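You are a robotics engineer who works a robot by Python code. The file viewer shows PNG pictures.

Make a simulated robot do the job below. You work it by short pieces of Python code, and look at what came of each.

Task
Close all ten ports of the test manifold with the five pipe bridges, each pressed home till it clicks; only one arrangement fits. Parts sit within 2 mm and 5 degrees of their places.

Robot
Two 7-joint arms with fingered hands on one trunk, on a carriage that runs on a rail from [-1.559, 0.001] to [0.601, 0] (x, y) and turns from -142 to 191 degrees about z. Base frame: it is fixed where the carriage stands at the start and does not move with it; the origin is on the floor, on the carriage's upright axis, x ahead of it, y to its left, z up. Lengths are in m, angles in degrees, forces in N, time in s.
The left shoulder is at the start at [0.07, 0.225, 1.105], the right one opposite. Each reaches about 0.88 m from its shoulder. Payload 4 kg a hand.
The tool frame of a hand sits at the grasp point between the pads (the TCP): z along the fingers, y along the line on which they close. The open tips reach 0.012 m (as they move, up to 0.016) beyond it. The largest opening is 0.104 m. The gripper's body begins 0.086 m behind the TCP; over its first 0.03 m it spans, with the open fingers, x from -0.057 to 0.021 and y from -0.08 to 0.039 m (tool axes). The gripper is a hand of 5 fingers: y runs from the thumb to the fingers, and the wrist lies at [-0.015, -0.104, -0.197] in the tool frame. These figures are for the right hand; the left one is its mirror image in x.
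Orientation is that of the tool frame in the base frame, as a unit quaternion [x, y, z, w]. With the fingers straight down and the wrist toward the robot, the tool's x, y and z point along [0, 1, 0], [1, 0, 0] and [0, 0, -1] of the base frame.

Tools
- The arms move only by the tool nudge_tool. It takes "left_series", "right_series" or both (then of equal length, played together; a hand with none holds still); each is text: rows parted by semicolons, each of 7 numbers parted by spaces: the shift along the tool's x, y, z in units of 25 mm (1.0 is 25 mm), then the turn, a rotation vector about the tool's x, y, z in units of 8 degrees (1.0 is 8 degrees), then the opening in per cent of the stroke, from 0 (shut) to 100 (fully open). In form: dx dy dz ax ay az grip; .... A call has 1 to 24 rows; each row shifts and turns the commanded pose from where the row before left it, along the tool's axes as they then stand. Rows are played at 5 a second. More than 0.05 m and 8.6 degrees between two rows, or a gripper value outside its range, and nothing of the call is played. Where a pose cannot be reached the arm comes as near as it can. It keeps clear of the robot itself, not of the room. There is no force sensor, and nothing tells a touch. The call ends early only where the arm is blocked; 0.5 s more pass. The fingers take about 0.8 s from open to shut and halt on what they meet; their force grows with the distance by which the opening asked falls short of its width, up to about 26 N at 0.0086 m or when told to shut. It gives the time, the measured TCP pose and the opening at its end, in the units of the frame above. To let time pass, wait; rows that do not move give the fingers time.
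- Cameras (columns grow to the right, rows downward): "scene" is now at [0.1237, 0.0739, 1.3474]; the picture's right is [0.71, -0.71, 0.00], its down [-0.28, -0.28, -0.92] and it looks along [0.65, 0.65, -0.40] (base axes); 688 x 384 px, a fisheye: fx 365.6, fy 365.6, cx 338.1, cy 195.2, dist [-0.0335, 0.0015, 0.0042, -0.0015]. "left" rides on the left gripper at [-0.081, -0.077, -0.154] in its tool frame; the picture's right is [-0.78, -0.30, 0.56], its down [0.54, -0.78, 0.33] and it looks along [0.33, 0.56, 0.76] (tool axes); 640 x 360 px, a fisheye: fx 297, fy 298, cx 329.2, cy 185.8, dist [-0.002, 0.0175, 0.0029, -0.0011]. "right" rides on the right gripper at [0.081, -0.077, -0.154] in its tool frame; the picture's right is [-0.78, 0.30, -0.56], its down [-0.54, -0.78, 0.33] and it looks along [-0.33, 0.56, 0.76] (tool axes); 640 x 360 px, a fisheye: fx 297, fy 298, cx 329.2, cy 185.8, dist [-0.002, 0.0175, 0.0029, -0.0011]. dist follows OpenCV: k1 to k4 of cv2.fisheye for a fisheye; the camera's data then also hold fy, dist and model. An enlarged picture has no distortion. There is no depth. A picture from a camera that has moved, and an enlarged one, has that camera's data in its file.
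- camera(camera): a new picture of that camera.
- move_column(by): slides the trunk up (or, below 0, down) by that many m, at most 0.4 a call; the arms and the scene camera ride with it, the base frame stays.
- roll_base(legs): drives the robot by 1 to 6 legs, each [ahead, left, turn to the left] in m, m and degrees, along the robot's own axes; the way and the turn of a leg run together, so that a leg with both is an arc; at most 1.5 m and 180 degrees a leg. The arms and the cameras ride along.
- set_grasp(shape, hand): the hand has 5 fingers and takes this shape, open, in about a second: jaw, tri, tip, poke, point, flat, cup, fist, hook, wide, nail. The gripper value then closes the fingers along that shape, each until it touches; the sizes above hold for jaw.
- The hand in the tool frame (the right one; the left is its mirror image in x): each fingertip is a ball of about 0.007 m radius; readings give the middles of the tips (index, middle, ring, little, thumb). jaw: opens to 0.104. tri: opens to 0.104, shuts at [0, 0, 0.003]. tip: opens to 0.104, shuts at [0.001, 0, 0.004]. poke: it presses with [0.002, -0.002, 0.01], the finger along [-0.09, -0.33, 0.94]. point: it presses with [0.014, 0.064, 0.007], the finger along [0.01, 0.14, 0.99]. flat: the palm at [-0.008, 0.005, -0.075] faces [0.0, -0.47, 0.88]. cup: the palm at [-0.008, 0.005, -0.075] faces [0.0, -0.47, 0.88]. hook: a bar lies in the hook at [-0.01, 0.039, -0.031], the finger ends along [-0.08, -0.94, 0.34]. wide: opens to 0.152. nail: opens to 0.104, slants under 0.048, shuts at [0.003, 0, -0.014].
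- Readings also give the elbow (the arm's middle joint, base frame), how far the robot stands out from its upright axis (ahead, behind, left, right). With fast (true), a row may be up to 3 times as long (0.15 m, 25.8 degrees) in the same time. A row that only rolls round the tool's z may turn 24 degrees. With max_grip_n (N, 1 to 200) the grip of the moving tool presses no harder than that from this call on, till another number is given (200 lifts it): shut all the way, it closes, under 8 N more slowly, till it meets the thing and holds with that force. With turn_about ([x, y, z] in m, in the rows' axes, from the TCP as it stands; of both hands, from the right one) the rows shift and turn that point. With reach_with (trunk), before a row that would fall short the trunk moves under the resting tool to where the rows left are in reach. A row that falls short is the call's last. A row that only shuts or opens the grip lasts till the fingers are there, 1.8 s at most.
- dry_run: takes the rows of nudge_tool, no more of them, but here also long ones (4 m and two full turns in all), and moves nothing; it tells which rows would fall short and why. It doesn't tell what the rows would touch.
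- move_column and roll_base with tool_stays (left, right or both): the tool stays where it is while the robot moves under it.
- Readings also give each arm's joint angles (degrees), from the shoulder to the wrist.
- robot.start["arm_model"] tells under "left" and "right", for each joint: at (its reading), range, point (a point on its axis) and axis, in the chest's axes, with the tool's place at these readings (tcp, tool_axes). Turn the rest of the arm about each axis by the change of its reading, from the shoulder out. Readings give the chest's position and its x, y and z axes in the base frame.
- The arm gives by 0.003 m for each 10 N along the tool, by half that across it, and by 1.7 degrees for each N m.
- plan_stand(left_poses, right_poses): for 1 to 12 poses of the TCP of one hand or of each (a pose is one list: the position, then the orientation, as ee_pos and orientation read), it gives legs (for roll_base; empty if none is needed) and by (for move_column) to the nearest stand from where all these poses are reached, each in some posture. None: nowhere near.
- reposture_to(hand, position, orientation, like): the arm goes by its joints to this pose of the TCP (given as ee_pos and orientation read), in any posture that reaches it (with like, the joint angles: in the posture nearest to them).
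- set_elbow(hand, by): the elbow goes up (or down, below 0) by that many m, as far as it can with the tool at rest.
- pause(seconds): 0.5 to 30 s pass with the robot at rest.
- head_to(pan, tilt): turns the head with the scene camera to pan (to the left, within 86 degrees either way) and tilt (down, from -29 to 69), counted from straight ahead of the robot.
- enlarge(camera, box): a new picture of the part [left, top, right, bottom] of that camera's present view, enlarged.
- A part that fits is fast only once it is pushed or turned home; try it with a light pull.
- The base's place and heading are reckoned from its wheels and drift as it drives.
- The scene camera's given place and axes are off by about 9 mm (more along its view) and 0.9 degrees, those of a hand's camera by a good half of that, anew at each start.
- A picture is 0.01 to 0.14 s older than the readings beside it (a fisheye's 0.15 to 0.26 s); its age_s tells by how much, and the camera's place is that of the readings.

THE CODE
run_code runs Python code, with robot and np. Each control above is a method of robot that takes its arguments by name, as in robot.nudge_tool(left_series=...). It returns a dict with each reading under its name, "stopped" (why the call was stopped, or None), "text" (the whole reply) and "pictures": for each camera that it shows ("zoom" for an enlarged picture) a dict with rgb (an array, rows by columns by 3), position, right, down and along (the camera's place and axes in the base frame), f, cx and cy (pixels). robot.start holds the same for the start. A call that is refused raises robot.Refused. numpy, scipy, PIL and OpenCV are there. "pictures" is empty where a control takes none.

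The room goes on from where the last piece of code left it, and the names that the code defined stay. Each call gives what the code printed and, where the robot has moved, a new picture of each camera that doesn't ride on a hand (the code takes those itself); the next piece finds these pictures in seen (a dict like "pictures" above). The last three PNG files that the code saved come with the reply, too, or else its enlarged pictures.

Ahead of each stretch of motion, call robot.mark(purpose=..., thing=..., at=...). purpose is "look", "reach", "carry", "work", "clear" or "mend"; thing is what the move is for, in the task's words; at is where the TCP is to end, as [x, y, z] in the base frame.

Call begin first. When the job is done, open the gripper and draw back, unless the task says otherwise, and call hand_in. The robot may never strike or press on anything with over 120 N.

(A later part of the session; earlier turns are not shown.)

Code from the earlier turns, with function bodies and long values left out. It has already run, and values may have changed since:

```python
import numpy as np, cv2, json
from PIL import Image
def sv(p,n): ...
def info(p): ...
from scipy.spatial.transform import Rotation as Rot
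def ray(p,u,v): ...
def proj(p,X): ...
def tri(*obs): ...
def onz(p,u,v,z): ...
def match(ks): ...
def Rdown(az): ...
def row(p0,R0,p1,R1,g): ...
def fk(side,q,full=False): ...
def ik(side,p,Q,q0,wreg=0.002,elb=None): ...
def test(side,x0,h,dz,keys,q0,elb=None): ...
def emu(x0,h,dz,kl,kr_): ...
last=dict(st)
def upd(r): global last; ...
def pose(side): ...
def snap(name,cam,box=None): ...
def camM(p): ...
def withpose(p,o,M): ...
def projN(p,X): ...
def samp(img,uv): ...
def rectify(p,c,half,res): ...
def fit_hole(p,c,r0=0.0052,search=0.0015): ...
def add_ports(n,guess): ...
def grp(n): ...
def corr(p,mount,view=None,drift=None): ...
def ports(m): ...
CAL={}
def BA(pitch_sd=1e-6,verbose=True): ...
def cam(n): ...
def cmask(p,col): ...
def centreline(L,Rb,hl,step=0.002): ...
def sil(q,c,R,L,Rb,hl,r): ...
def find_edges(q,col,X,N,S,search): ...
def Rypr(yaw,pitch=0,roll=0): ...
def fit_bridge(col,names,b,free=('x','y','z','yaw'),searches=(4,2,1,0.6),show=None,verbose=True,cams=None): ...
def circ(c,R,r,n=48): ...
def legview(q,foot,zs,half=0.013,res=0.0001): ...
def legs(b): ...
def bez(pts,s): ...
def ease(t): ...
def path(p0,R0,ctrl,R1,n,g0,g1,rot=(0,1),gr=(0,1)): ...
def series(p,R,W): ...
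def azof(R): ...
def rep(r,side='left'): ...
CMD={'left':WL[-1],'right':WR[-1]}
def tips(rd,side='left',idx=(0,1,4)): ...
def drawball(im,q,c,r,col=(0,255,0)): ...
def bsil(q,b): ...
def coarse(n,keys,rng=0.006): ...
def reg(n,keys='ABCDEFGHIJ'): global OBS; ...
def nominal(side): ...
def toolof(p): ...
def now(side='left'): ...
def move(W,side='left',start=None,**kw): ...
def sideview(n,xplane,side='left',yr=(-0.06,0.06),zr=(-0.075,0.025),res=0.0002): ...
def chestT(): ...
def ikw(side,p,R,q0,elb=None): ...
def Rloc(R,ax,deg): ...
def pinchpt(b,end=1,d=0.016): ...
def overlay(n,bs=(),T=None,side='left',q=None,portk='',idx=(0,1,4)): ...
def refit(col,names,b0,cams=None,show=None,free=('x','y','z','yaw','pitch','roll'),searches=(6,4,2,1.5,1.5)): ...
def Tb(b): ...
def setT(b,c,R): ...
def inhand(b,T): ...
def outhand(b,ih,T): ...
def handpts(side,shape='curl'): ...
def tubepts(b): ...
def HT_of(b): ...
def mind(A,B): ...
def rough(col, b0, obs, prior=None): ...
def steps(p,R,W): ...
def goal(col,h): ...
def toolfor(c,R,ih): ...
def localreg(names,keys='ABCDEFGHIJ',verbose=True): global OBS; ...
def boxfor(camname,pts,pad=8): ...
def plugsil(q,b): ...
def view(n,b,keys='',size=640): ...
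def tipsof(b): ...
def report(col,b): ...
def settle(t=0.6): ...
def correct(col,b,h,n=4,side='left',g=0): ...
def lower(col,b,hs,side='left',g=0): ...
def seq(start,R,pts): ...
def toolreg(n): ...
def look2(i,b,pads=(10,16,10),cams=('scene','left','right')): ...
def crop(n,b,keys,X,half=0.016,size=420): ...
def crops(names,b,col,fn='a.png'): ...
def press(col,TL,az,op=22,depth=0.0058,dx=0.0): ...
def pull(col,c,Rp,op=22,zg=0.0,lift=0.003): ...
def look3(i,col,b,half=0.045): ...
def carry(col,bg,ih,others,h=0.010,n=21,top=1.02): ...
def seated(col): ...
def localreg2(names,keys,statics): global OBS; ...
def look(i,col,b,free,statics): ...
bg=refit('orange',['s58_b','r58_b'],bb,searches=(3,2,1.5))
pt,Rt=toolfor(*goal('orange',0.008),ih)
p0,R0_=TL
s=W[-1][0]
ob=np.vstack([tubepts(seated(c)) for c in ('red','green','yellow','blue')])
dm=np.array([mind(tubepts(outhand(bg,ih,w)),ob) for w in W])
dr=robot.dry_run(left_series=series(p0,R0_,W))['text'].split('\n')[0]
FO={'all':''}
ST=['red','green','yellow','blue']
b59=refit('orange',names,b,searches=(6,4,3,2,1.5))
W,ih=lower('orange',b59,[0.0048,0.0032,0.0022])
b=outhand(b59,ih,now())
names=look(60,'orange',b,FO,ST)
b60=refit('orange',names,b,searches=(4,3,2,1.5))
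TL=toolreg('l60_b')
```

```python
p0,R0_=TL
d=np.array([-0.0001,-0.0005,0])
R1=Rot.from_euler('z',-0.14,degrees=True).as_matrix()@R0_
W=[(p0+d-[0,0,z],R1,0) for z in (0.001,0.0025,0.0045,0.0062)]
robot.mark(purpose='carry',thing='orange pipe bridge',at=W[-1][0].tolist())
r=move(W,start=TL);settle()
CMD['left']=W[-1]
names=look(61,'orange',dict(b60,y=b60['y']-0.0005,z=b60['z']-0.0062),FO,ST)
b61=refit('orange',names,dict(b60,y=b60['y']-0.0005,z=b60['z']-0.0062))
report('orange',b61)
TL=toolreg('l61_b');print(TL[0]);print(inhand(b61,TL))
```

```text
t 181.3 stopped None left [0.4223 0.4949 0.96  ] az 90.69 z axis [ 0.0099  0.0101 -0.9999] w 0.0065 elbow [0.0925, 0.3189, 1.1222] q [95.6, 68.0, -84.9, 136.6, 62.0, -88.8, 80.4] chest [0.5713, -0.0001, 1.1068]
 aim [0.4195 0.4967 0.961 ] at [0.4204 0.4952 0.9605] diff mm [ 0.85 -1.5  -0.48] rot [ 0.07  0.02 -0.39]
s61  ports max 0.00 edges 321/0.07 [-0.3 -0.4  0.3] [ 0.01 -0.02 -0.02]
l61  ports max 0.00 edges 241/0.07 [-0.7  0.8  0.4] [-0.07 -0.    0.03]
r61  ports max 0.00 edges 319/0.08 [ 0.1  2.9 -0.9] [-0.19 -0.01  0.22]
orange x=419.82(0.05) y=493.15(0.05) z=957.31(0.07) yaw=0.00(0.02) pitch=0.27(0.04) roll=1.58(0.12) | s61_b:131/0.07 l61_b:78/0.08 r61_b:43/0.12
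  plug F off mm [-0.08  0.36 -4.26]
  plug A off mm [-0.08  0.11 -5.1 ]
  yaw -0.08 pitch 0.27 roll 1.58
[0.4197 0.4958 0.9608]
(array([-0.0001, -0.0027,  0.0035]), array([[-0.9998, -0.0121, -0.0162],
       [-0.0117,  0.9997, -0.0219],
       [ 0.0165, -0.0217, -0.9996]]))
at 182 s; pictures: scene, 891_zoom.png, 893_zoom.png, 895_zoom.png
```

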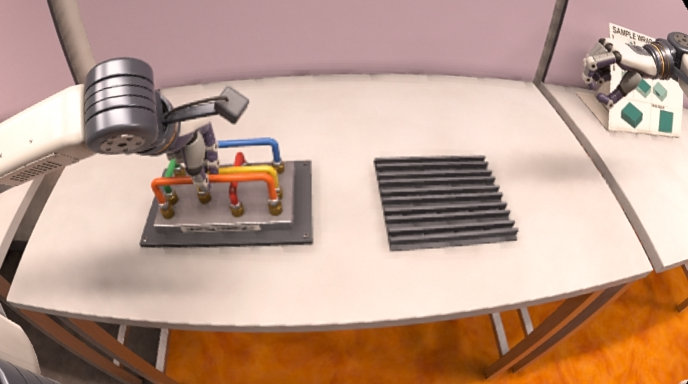

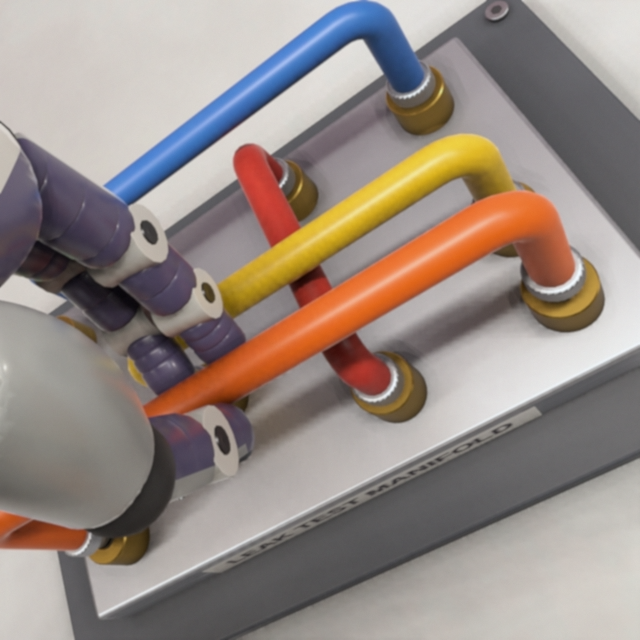

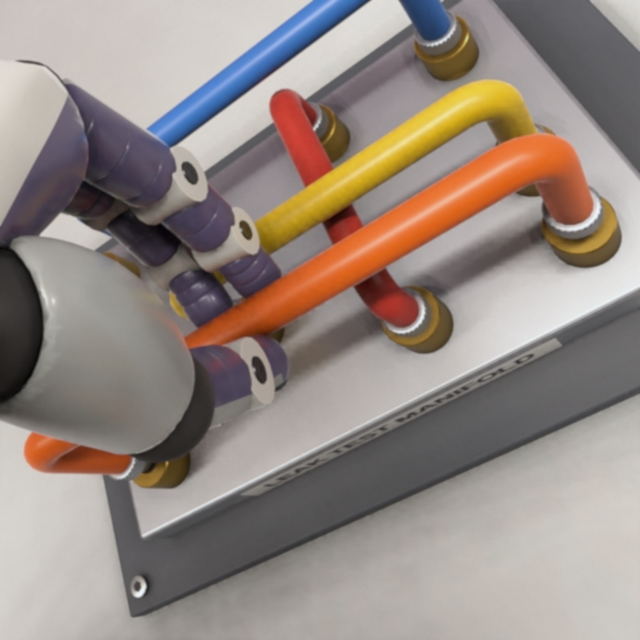

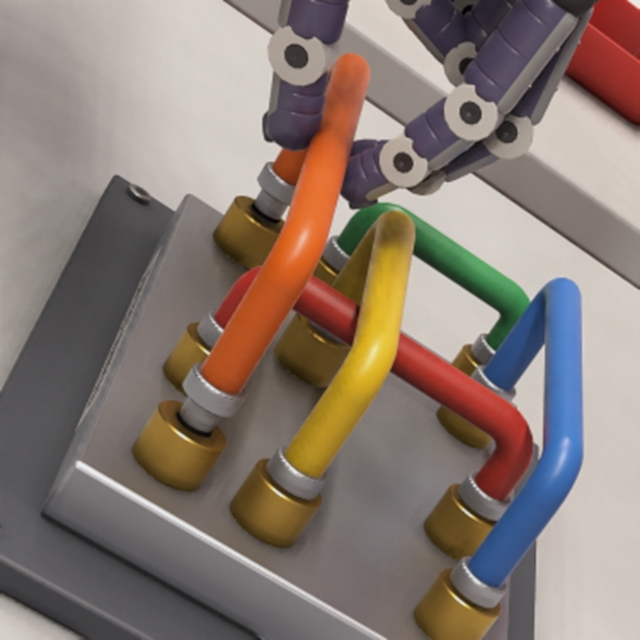

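```python
pc,Rc,_=CMD['left']
W=[(pc+[0,0.0004*k,-0.002*k],Rc,0) for k in (1,2,3)]
robot.mark(purpose='carry',thing='orange pipe bridge',at=W[-1][0].tolist())
r=move(W,start=(pc,Rc));settle()
CMD['left']=W[-1]
g=dict(b61,y=b61['y']+0.001,z=b61['z']-0.006,roll=0.6)
names=look(62,'orange',g,FO,ST)
b62=refit('orange',names,g)
report('orange',b62)
TL=toolreg('l62_b');print(TL[0]);print(inhand(b62,TL))
print(goal('orange',-0.0138)[0],goal('yellow',-0.0138)[0]);print(last['left_fingertips'])
```

```text
t 182.8 stopped None left [0.4209 0.4967 0.9559] az 90.69 z axis [ 0.0099  0.0101 -0.9999] w 0.0048 elbow [0.0951, 0.3201, 1.1194] q [94.8, 68.0, -85.3, 136.5, 61.1, -88.3, 80.6] chest [0.5713, -0.0001, 1.1068]
 aim [0.4195 0.4979 0.955 ] at [0.42   0.497  0.9546] diff mm [ 0.48 -0.92 -0.4 ] rot [ 0.19  0.04 -0.45]
s62  ports max 0.00 edges 334/0.07 [-0.3 -0.4  0.3] [ 0.01 -0.01 -0.03]
l62  ports max 0.00 edges 246/0.08 [-0.3  0.5  0.9] [-0.12 -0.02  0.06]
r62  ports max 0.00 edges 312/0.07 [-0.7  2.9 -0.9] [-0.18 -0.02  0.24]
orange x=420.03(0.05) y=494.38(0.06) z=951.79(0.07) yaw=0.09(0.02) pitch=0.30(0.05) roll=0.52(0.13) | s62_b:134/0.08 l62_b:77/0.09 r62_b:44/0.15
  plug F off mm [ 0.1   0.24 -9.75]
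  plug A off mm [  0.1    0.26 -10.69]
  yaw 0.00 pitch 0.30 roll 0.52
[0.4198 0.4971 0.9552]
(array([-0.0002, -0.0027,  0.0034]), array([[-0.9998, -0.01  , -0.017 ],
       [-0.01  ,  0.9999, -0.002 ],
       [ 0.017 , -0.0018, -0.9999]]))
[0.4196 0.4947 0.9482] [0.4495 0.5248 0.9402]
[[-0.009, 0.009, 0.0054], [0.0091, 0.0105, 0.0043], [0.0248, -0.0062, -0.0609], [0.0362, -0.0064, -0.0675], [0.0006, -0.0143, 0.0029]]
at 183 s; pictures: scene, 907_zoom.png, 909_zoom.png, 911_zoom.png
```

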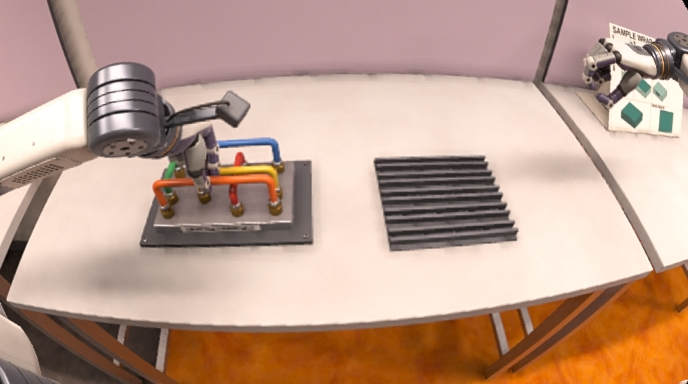

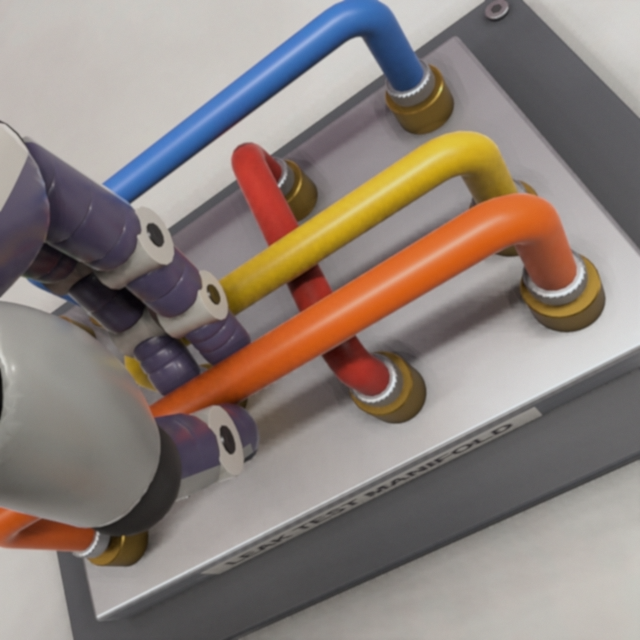

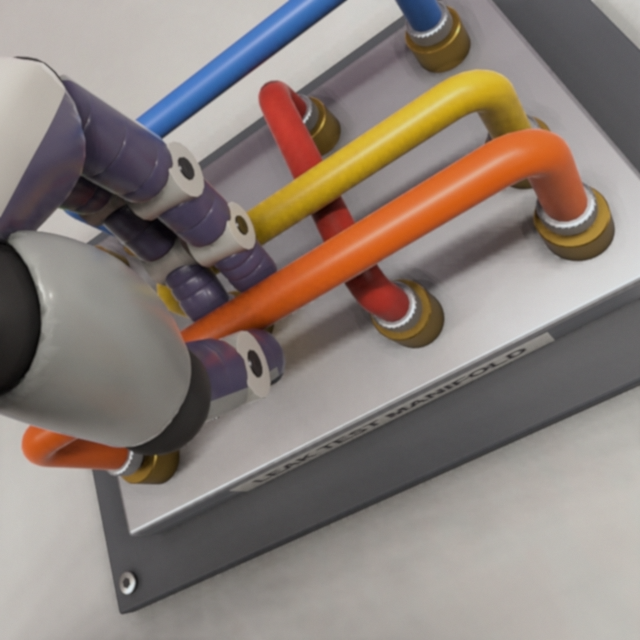

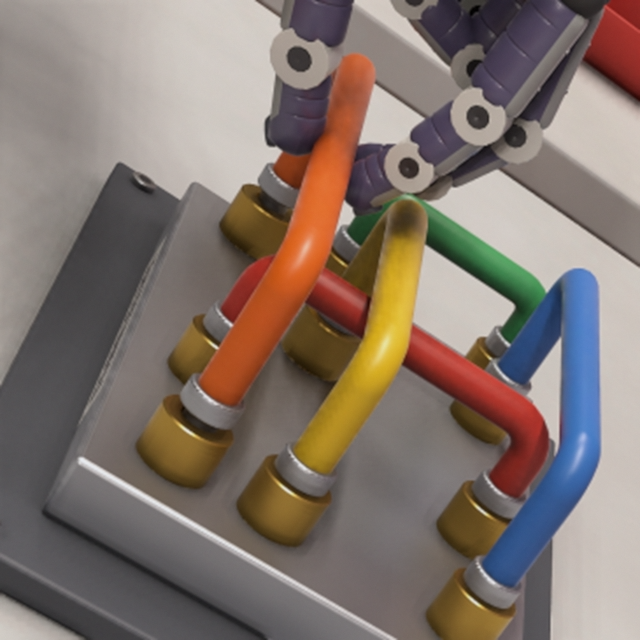

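```python
def press2(col,TL,az,op,depth,sh):
    c,R=goal(col,-0.0138);Rp=Rdown(az);c=c+Rp[:,1]*0.001
    p0,R0_=TL;top=c+[0,0,0.0245];p1=p0+sh
    W=[(p0+np.array(sh)/2,R0_,op),(p1,R0_,op)]+path(p1,R0_,[p1+[0,0,0.015],top],Rp,3,op,op)+[(top,Rp,0)]
    W+=[(c+[0,0,z],Rp,0) for z in (0.019,0.0155,0.0125,0.0158-depth,0.0158-depth)]
    robot.mark(purpose='work',thing=col+' pipe bridge (press home)',at=W[-1][0].tolist())
    r=move(W,start=TL,max_grip_n=14);settle(0.5);CMD['left']=W[-1];print(last['left_fingertips']);return c,Rp
co,Rp=press2('orange',TL,90,16.5,0.0065,[0,-0.0016,0])
g=seated('orange')
names=look(63,'orange',g,FO,ST)
b63=refit('orange',names,g)
report('orange',b63)
print(toolreg('l63_b')[0])
```

```text
t 187.8 stopped None left [0.4202 0.4959 0.9635] az 90.12 z axis [ 0.002  0.008 -1.   ] w 0.0 elbow [0.0958, 0.3204, 1.1208] q [95.3, 67.6, -84.0, 136.2, 62.3, -89.3, 79.3] chest [0.5709, -0.0007, 1.106]
 aim [0.4196 0.4957 0.9575] at [0.4216 0.4981 0.9629] diff mm [2.02 2.41 5.41] rot [ 0.63 -0.16  0.17]
[[-0.0086, 0.003, 0.0044], [0.0082, 0.0012, 0.0023], [0.025, -0.0057, -0.0621], [0.0364, -0.0071, -0.0663], [-0.0005, -0.0036, 0.0019]]
s63  ports max 0.00 edges 363/0.08 [-0.3 -0.4  0.2] [ 0.01 -0.01 -0.03]
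l63  ports max 0.00 edges 246/0.07 [-1.3  0.3  0.7] [-0.09  0.01  0.03]
r63  ports max 0.00 edges 322/0.08 [-0.2  2.9 -1. ] [-0.19 -0.01  0.23]
orange x=419.57(0.05) y=494.62(0.06) z=948.49(0.07) yaw=0.08(0.02) pitch=-0.07(0.04) roll=-0.05(0.12) | s63_b:142/0.07 l63_b:77/0.09 r63_b:44/0.11
  plug F off mm [  0.06  -0.15 -13.64]
  plug A off mm [  0.06  -0.17 -13.42]
  yaw -0.01 pitch -0.07 roll -0.05
[0.4194 0.497  0.964 ]
at 188 s; pictures: scene, 923_zoom.png, 925_zoom.png, 927_zoom.png
```

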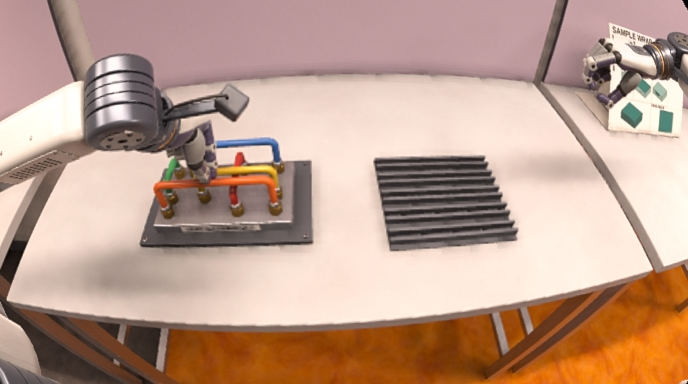

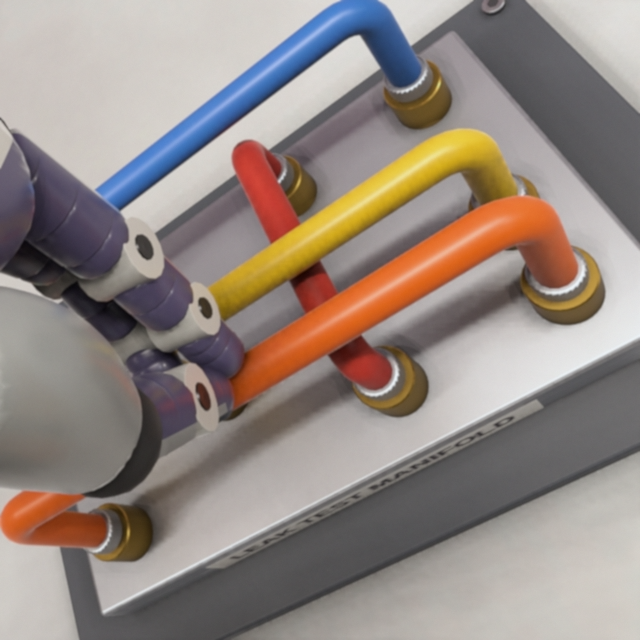

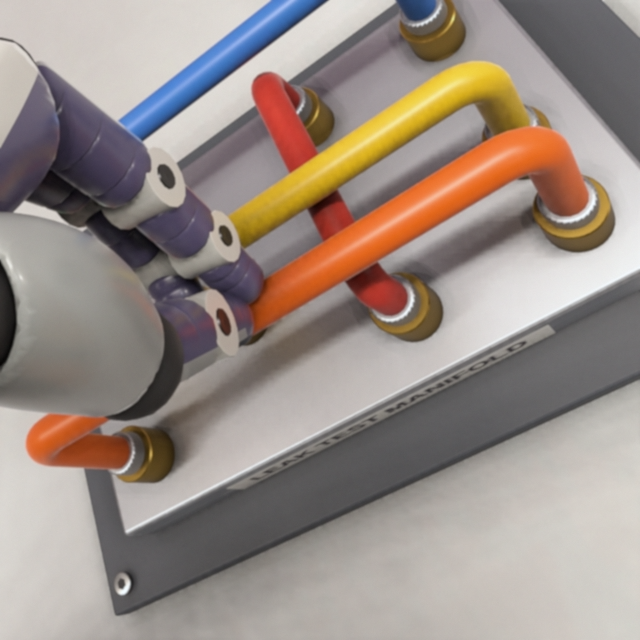

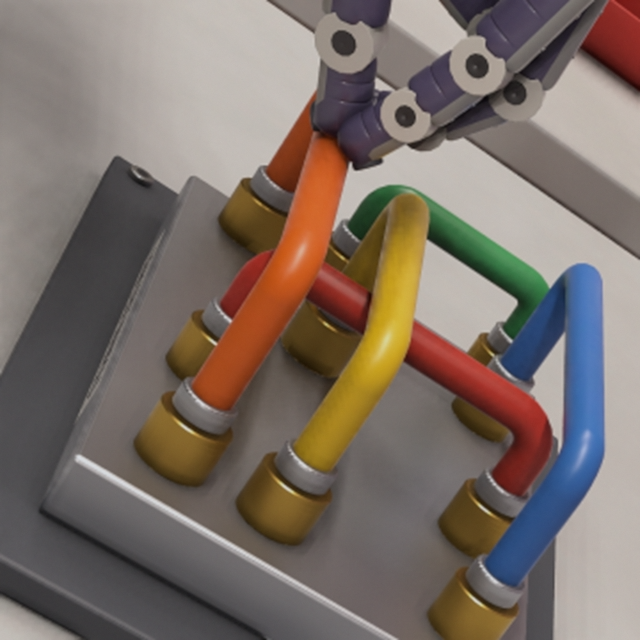

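```python
pull('orange',co-Rp[:,1]*0.0013,Rp,op=15.5,zg=0.002,lift=0.004)
g=seated('orange')
names=look(64,'orange',g,FO,ST)
b64=refit('orange',names,g)
report('orange',b64)
TL=toolreg('l64_b');print(TL[0],inhand(b64,TL)[0])
```

```text
t 191.1 stopped None left [0.4199 0.4946 0.9523] az 90.23 z axis [ 0.004  0.002 -1.   ] w 0.0095 elbow [0.0931, 0.3214, 1.1186] q [93.7, 67.9, -84.4, 136.5, 61.0, -88.7, 79.8] chest [0.5701, -0.0001, 1.1064]
 aim [0.4196 0.4954 0.9542] at [0.4187 0.4963 0.9525] diff mm [-0.9   0.86 -1.72] rot [ 0.12 -0.19  0.16]
[[-0.0088, 0.0109, 0.0037], [0.0086, 0.0118, 0.0043], [0.0249, -0.0058, -0.0603], [0.0361, -0.0075, -0.0662], [0.0001, -0.0136, 0.0021]] 0.0095
s64  ports max 0.00 edges 333/0.07 [-0.3 -0.4  0.2] [ 0.01 -0.01 -0.02]
l64  ports max 0.00 edges 255/0.08 [ 0.7 -0.2  1. ] [-0.11 -0.03  0.  ]
r64  ports max 0.00 edges 307/0.08 [-0.3  2.9 -0.9] [-0.19 -0.02  0.23]
orange x=419.54(0.05) y=494.60(0.06) z=948.49(0.07) yaw=0.05(0.02) pitch=-0.08(0.04) roll=0.03(0.13) | s64_b:133/0.06 l64_b:76/0.10 r64_b:47/0.11
  plug F off mm [  0.04  -0.05 -13.65]
  plug A off mm [  0.04  -0.15 -13.4 ]
  yaw -0.03 pitch -0.08 roll 0.03
[0.4195 0.4958 0.9533] [-0.     -0.0012  0.0048]
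at 192 s; pictures: scene, 939_zoom.png, 941_zoom.png, 943_zoom.png
```

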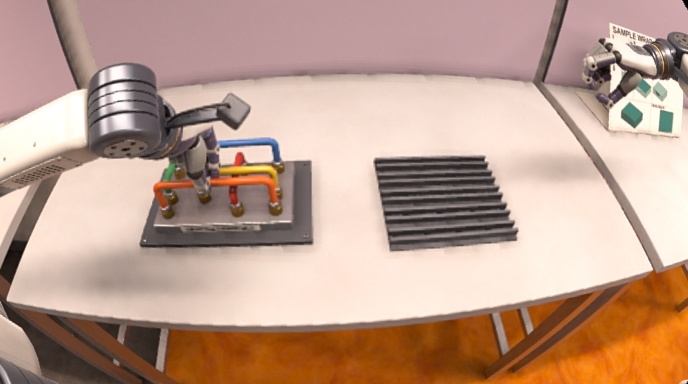

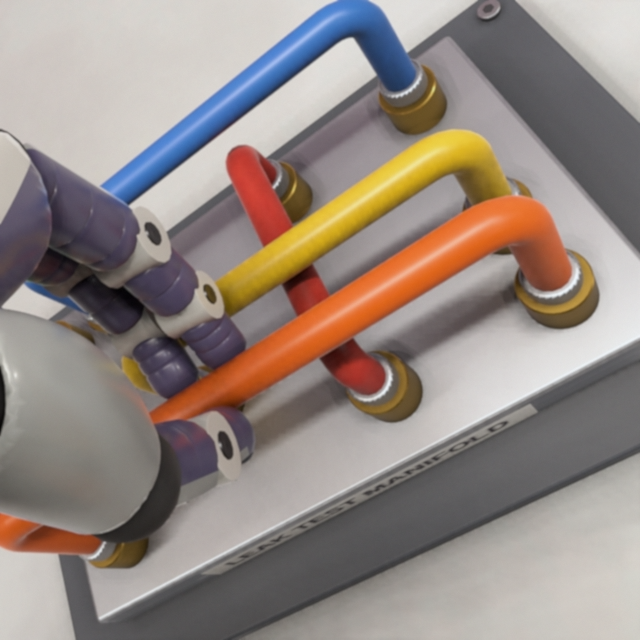

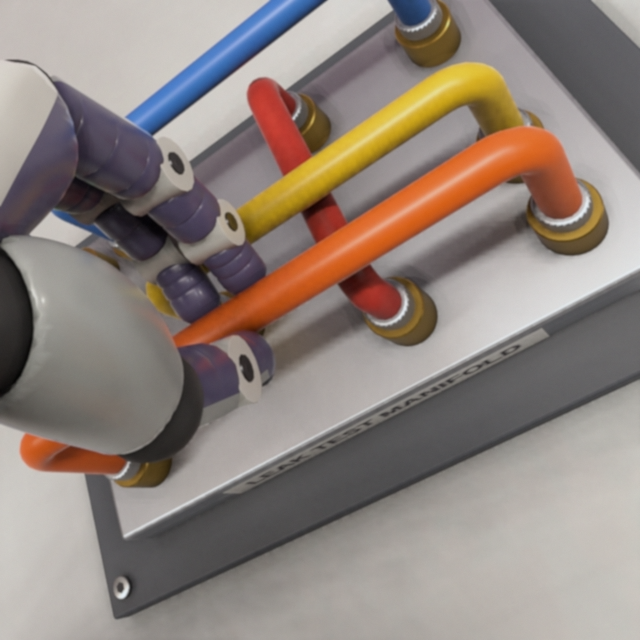

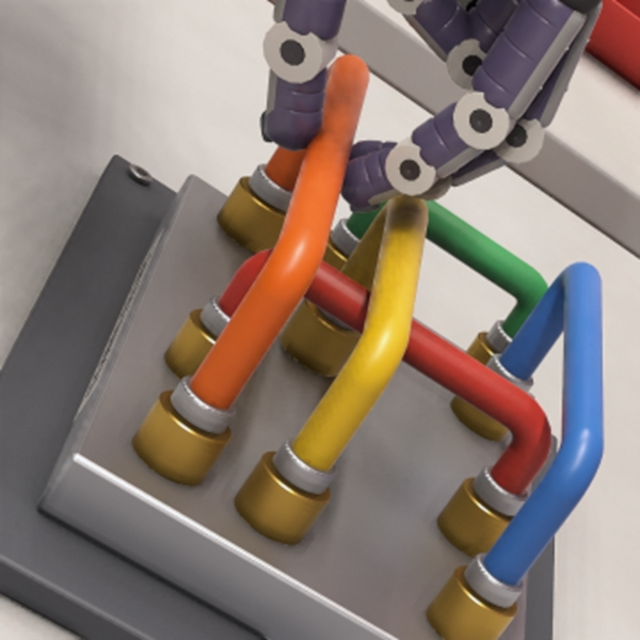

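```python
pc,Rc,_=CMD['left']
pe=np.array([0.36,0.47,1.09]);Re=Rot.from_euler('x',20,degrees=True).as_matrix()@Rc
print(Re[:,2])
W=[(pc,Rc,15.5),(pc+[0,0,0.004],Rc,15.5),(pc+[0,0,0.018],Rc,17)]
W+=path(pc+[0,0,0.018],Rc,[pc+[0,0,0.09],pe],Re,6,17,100)
for w in W: print(np.round(w[0],4),round(w[2],1))
r=robot.dry_run(left_series=series(pc,Rc,W));print(r['text'])
print(last['right_width'], now('right'))
```

```text
[ 0.      0.342  -0.9397]
[0.4196 0.4954 0.9542] 15.5
[0.4196 0.4954 0.9582] 15.5
[0.4196 0.4954 0.9722] 17
[0.4189 0.4951 0.9871] 30.8
[0.4146 0.4933 1.0117] 44.7
[0.4038 0.4887 1.0394] 58.5
[0.3876 0.4818 1.0637] 72.3
[0.3709 0.4747 1.0809] 86.2
[0.36 0.47 1.09] 100.0
left hand would fall short: row 8, 9 (row 8: joint 4 at its end (1 is at the shoulder); short by 0.008 m and 1.0 degrees; the last pose is in reach with the trunk moved by -0.05 m; with reach_with the robot looks for a place from which the rows are in reach)
left fingertips at the last pose, as now bent (base frame): [[0.368, 0.481, 1.089], [0.351, 0.482, 1.089], [0.335, 0.443, 1.143], [0.324, 0.439, 1.148], [0.36, 0.458, 1.082]]
0.0207 (array([1.0001, 0.5279, 1.0788]), array([[-0.1412, -0.856 , -0.4973],
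       [-0.99  ,  0.122 ,  0.0711],
       [-0.0002,  0.5024, -0.8646]]))
at 192 s; pictures: scene
```

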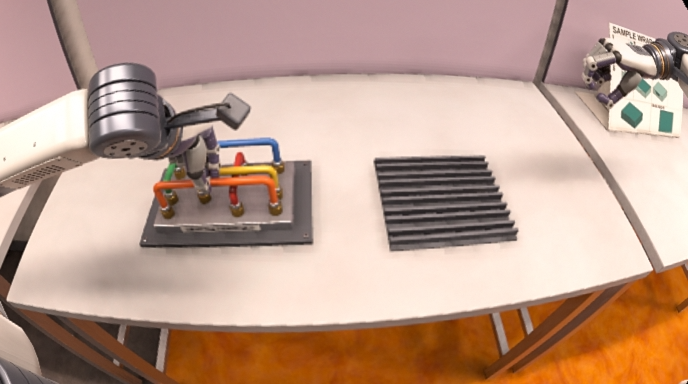

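```python
pe=np.array([0.36,0.51,1.10]);Re=Rot.from_euler('x',15,degrees=True).as_matrix()@Rc
W=[(pc,Rc,15.5),(pc+[0,0,0.004],Rc,15.5),(pc+[0,0,0.018],Rc,17)]
W+=path(pc+[0,0,0.018],Rc,[pc+[0,0,0.09],pe],Re,6,17,100,gr=(0.15,1))
ls=series(pc,Rc,W)
rs='; '.join('0 0 0 0 0 0 %.1f'%g for g in [19.9]*3+list(np.linspace(33,100,6)))
r=robot.dry_run(left_series=ls);print(r['text'])
if 'fall short' not in r['text'].split('\n')[0] or 'no row' in r['text']:
    robot.mark(purpose='clear',thing='orange pipe bridge',at=pe.tolist())
    r=upd(robot.nudge_tool(left_series=ls,right_series=rs));rep(r,'left');rep(r,'right');settle()
```

```text
every row is in reach
left fingertips at the last pose, as now bent (base frame): [[0.368, 0.521, 1.098], [0.351, 0.522, 1.098], [0.335, 0.487, 1.155], [0.324, 0.484, 1.161], [0.36, 0.497, 1.093]]
t 194.5 stopped None left [0.36   0.5076 1.0996] az 90.15 z axis [ 0.0037  0.2579 -0.9662] w 0.0977 elbow [0.0623, 0.2655, 1.1383] q [107.1, 77.4, -71.9, 135.4, 68.9, -92.0, 65.3] chest [0.5704, -0.0001, 1.1074]
t 194.5 stopped None right [1.0015 0.5279 1.08  ] az 171.94 z axis [-0.4963  0.0706 -0.8653] w 0.0937 elbow [1.0816, 0.2165, 1.1564] q [101.2, 45.5, -95.6, 40.7, -18.7, 101.0, 93.6] chest [0.5704, -0.0001, 1.1074]
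at 195 s; pictures: scene
```

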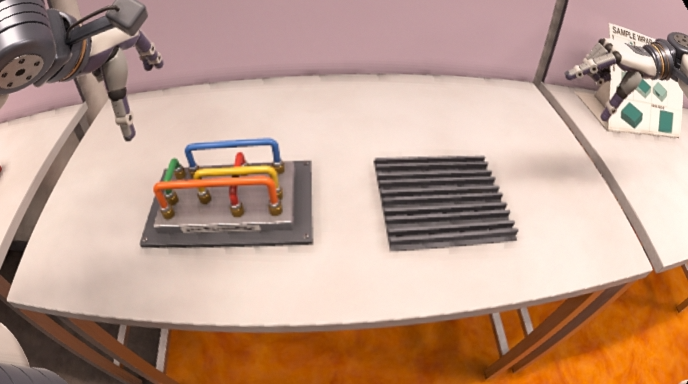

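```python
ALL=['red','green','yellow','blue','orange']
P=CAL['P']
allp=list(P.values())+[p for c in ALL for p in tubepts(seated(c))]
hi=np.array([0,0,0.05])
snap('s65_L','scene',boxfor('scene',[P[k]+d for k in 'EFGHI' for d in (0,hi)],10));snap('s65_R','scene',boxfor('scene',[P[k]+d for k in 'ABCDJ' for d in (0,hi)],10))
localreg2(['s65_L','s65_R'],'',ALL)
snap('r65_b','right',boxfor('right',allp,6));localreg2(['r65_b'],'',ALL)
snap('l65_b','left',boxfor('left',allp,10));localreg2(['l65_b'],'',ALL)
snap('s65_b','scene',boxfor('scene',allp,10))
for c in ALL:
    try:
        b=refit(c,['s65_L','s65_R','r65_b','l65_b'],seated(c),searches=(3,2,1.5,1.5));report(c,b)
    except Exception as e: print(c,e)
```

```text
s65  ports max 0.00 edges 634/0.06 [-0.4 -0.3  0.1] [ 0.01 -0.01 -0.04]
r65  ports max 0.00 edges 370/0.08 [-1.   3.1 -1.2] [-0.2  -0.01  0.24]
l65  ports max 0.00 edges 554/0.11 [-1.4 -0.2  1.3] [-0.11  0.    0.03]
red x=449.51(0.03) y=539.63(0.07) z=924.28(0.04) yaw=-90.06(0.05) pitch=0.10(0.09) roll=0.87(0.24) | s65_L:0/0.00 s65_R:76/0.08 r65_b:111/0.14 l65_b:88/0.18
  plug J off mm [  0.74  -0.08 -13.65]
  plug D off mm [  0.51  -0.08 -13.81]
  yaw -0.14 pitch 0.10 roll 0.87
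green x=329.49(0.03) y=554.77(0.06) z=920.24(0.03) yaw=-89.53(0.07) pitch=-0.21(0.12) roll=-0.80(0.33) | s65_L:96/0.05 s65_R:0/0.00 r65_b:111/0.04 l65_b:125/0.09
  plug H off mm [ -0.74   0.04 -13.88]
  plug G off mm [ -0.34   0.04 -13.66]
  yaw 0.38 pitch -0.21 roll -0.80
yellow x=449.63(0.06) y=524.60(0.04) z=940.53(0.06) yaw=0.15(0.04) pitch=0.03(0.07) roll=0.18(0.17) | s65_L:41/0.07 s65_R:101/0.06 r65_b:42/0.05 l65_b:101/0.07
  plug E off mm [  0.06  -0.07 -13.46]
  plug B off mm [  0.06   0.08 -13.52]
  yaw 0.07 pitch 0.03 roll 0.18
blue x=434.42(0.04) y=584.91(0.05) z=944.10(0.05) yaw=0.08(0.02) pitch=0.03(0.04) roll=-0.27(0.13) | s65_L:65/0.04 s65_R:98/0.05 r65_b:56/0.07 l65_b:148/0.10
  plug I off mm [ -0.07  -0.14 -13.86]
  plug C off mm [ -0.07  -0.14 -13.95]
  yaw -0.00 pitch 0.03 roll -0.27
orange x=419.59(0.05) y=494.73(0.04) z=948.28(0.05) yaw=0.05(0.02) pitch=-0.05(0.04) roll=-0.21(0.11) | s65_L:77/0.07 s65_R:78/0.04 r65_b:55/0.10 l65_b:93/0.10
  plug F off mm [  0.06  -0.18 -13.82]
  plug A off mm [  0.06  -0.29 -13.65]
  yaw -0.03 pitch -0.05 roll -0.21
at 203 s; pictures: 957_zoom.png, 959_zoom.png, 961_zoom.png
```

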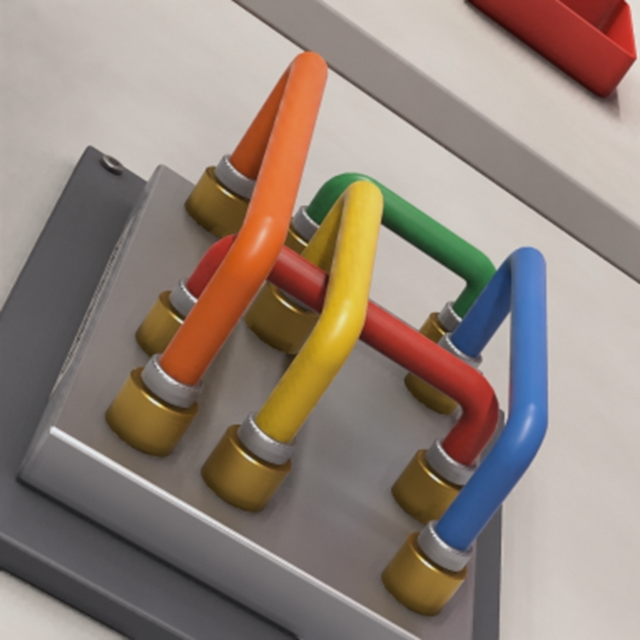

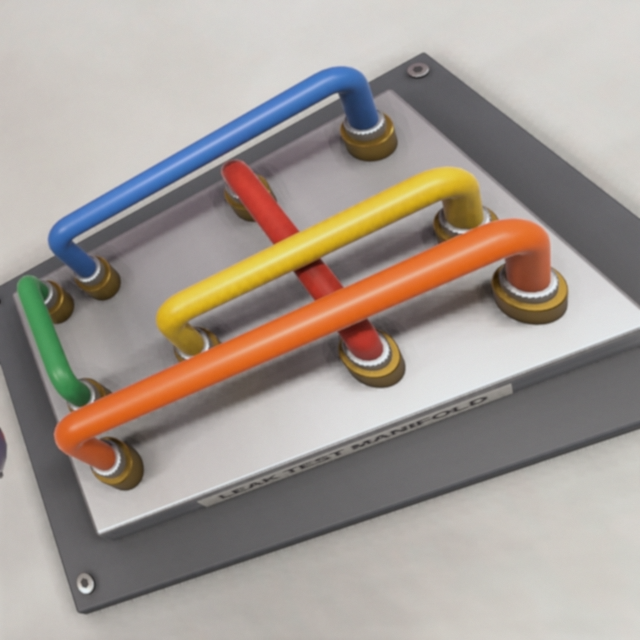

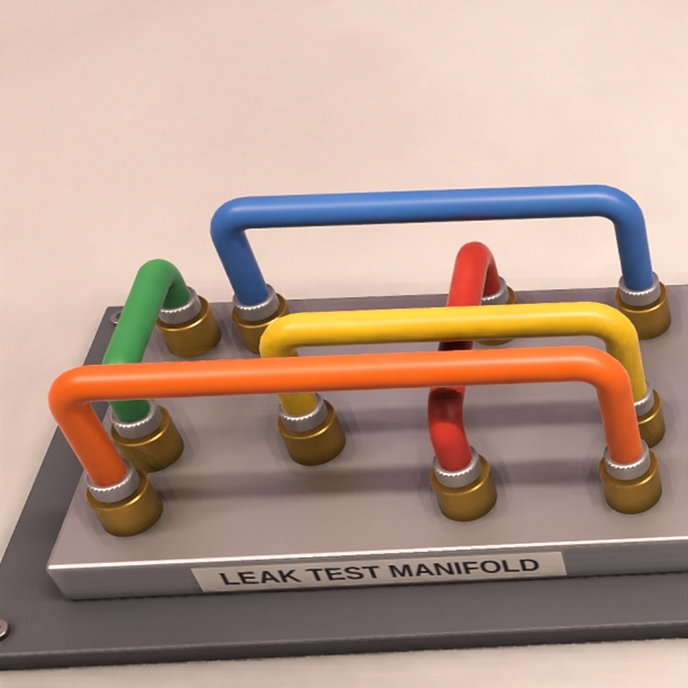

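Request:
hand_in()

```text
Handed in.
```

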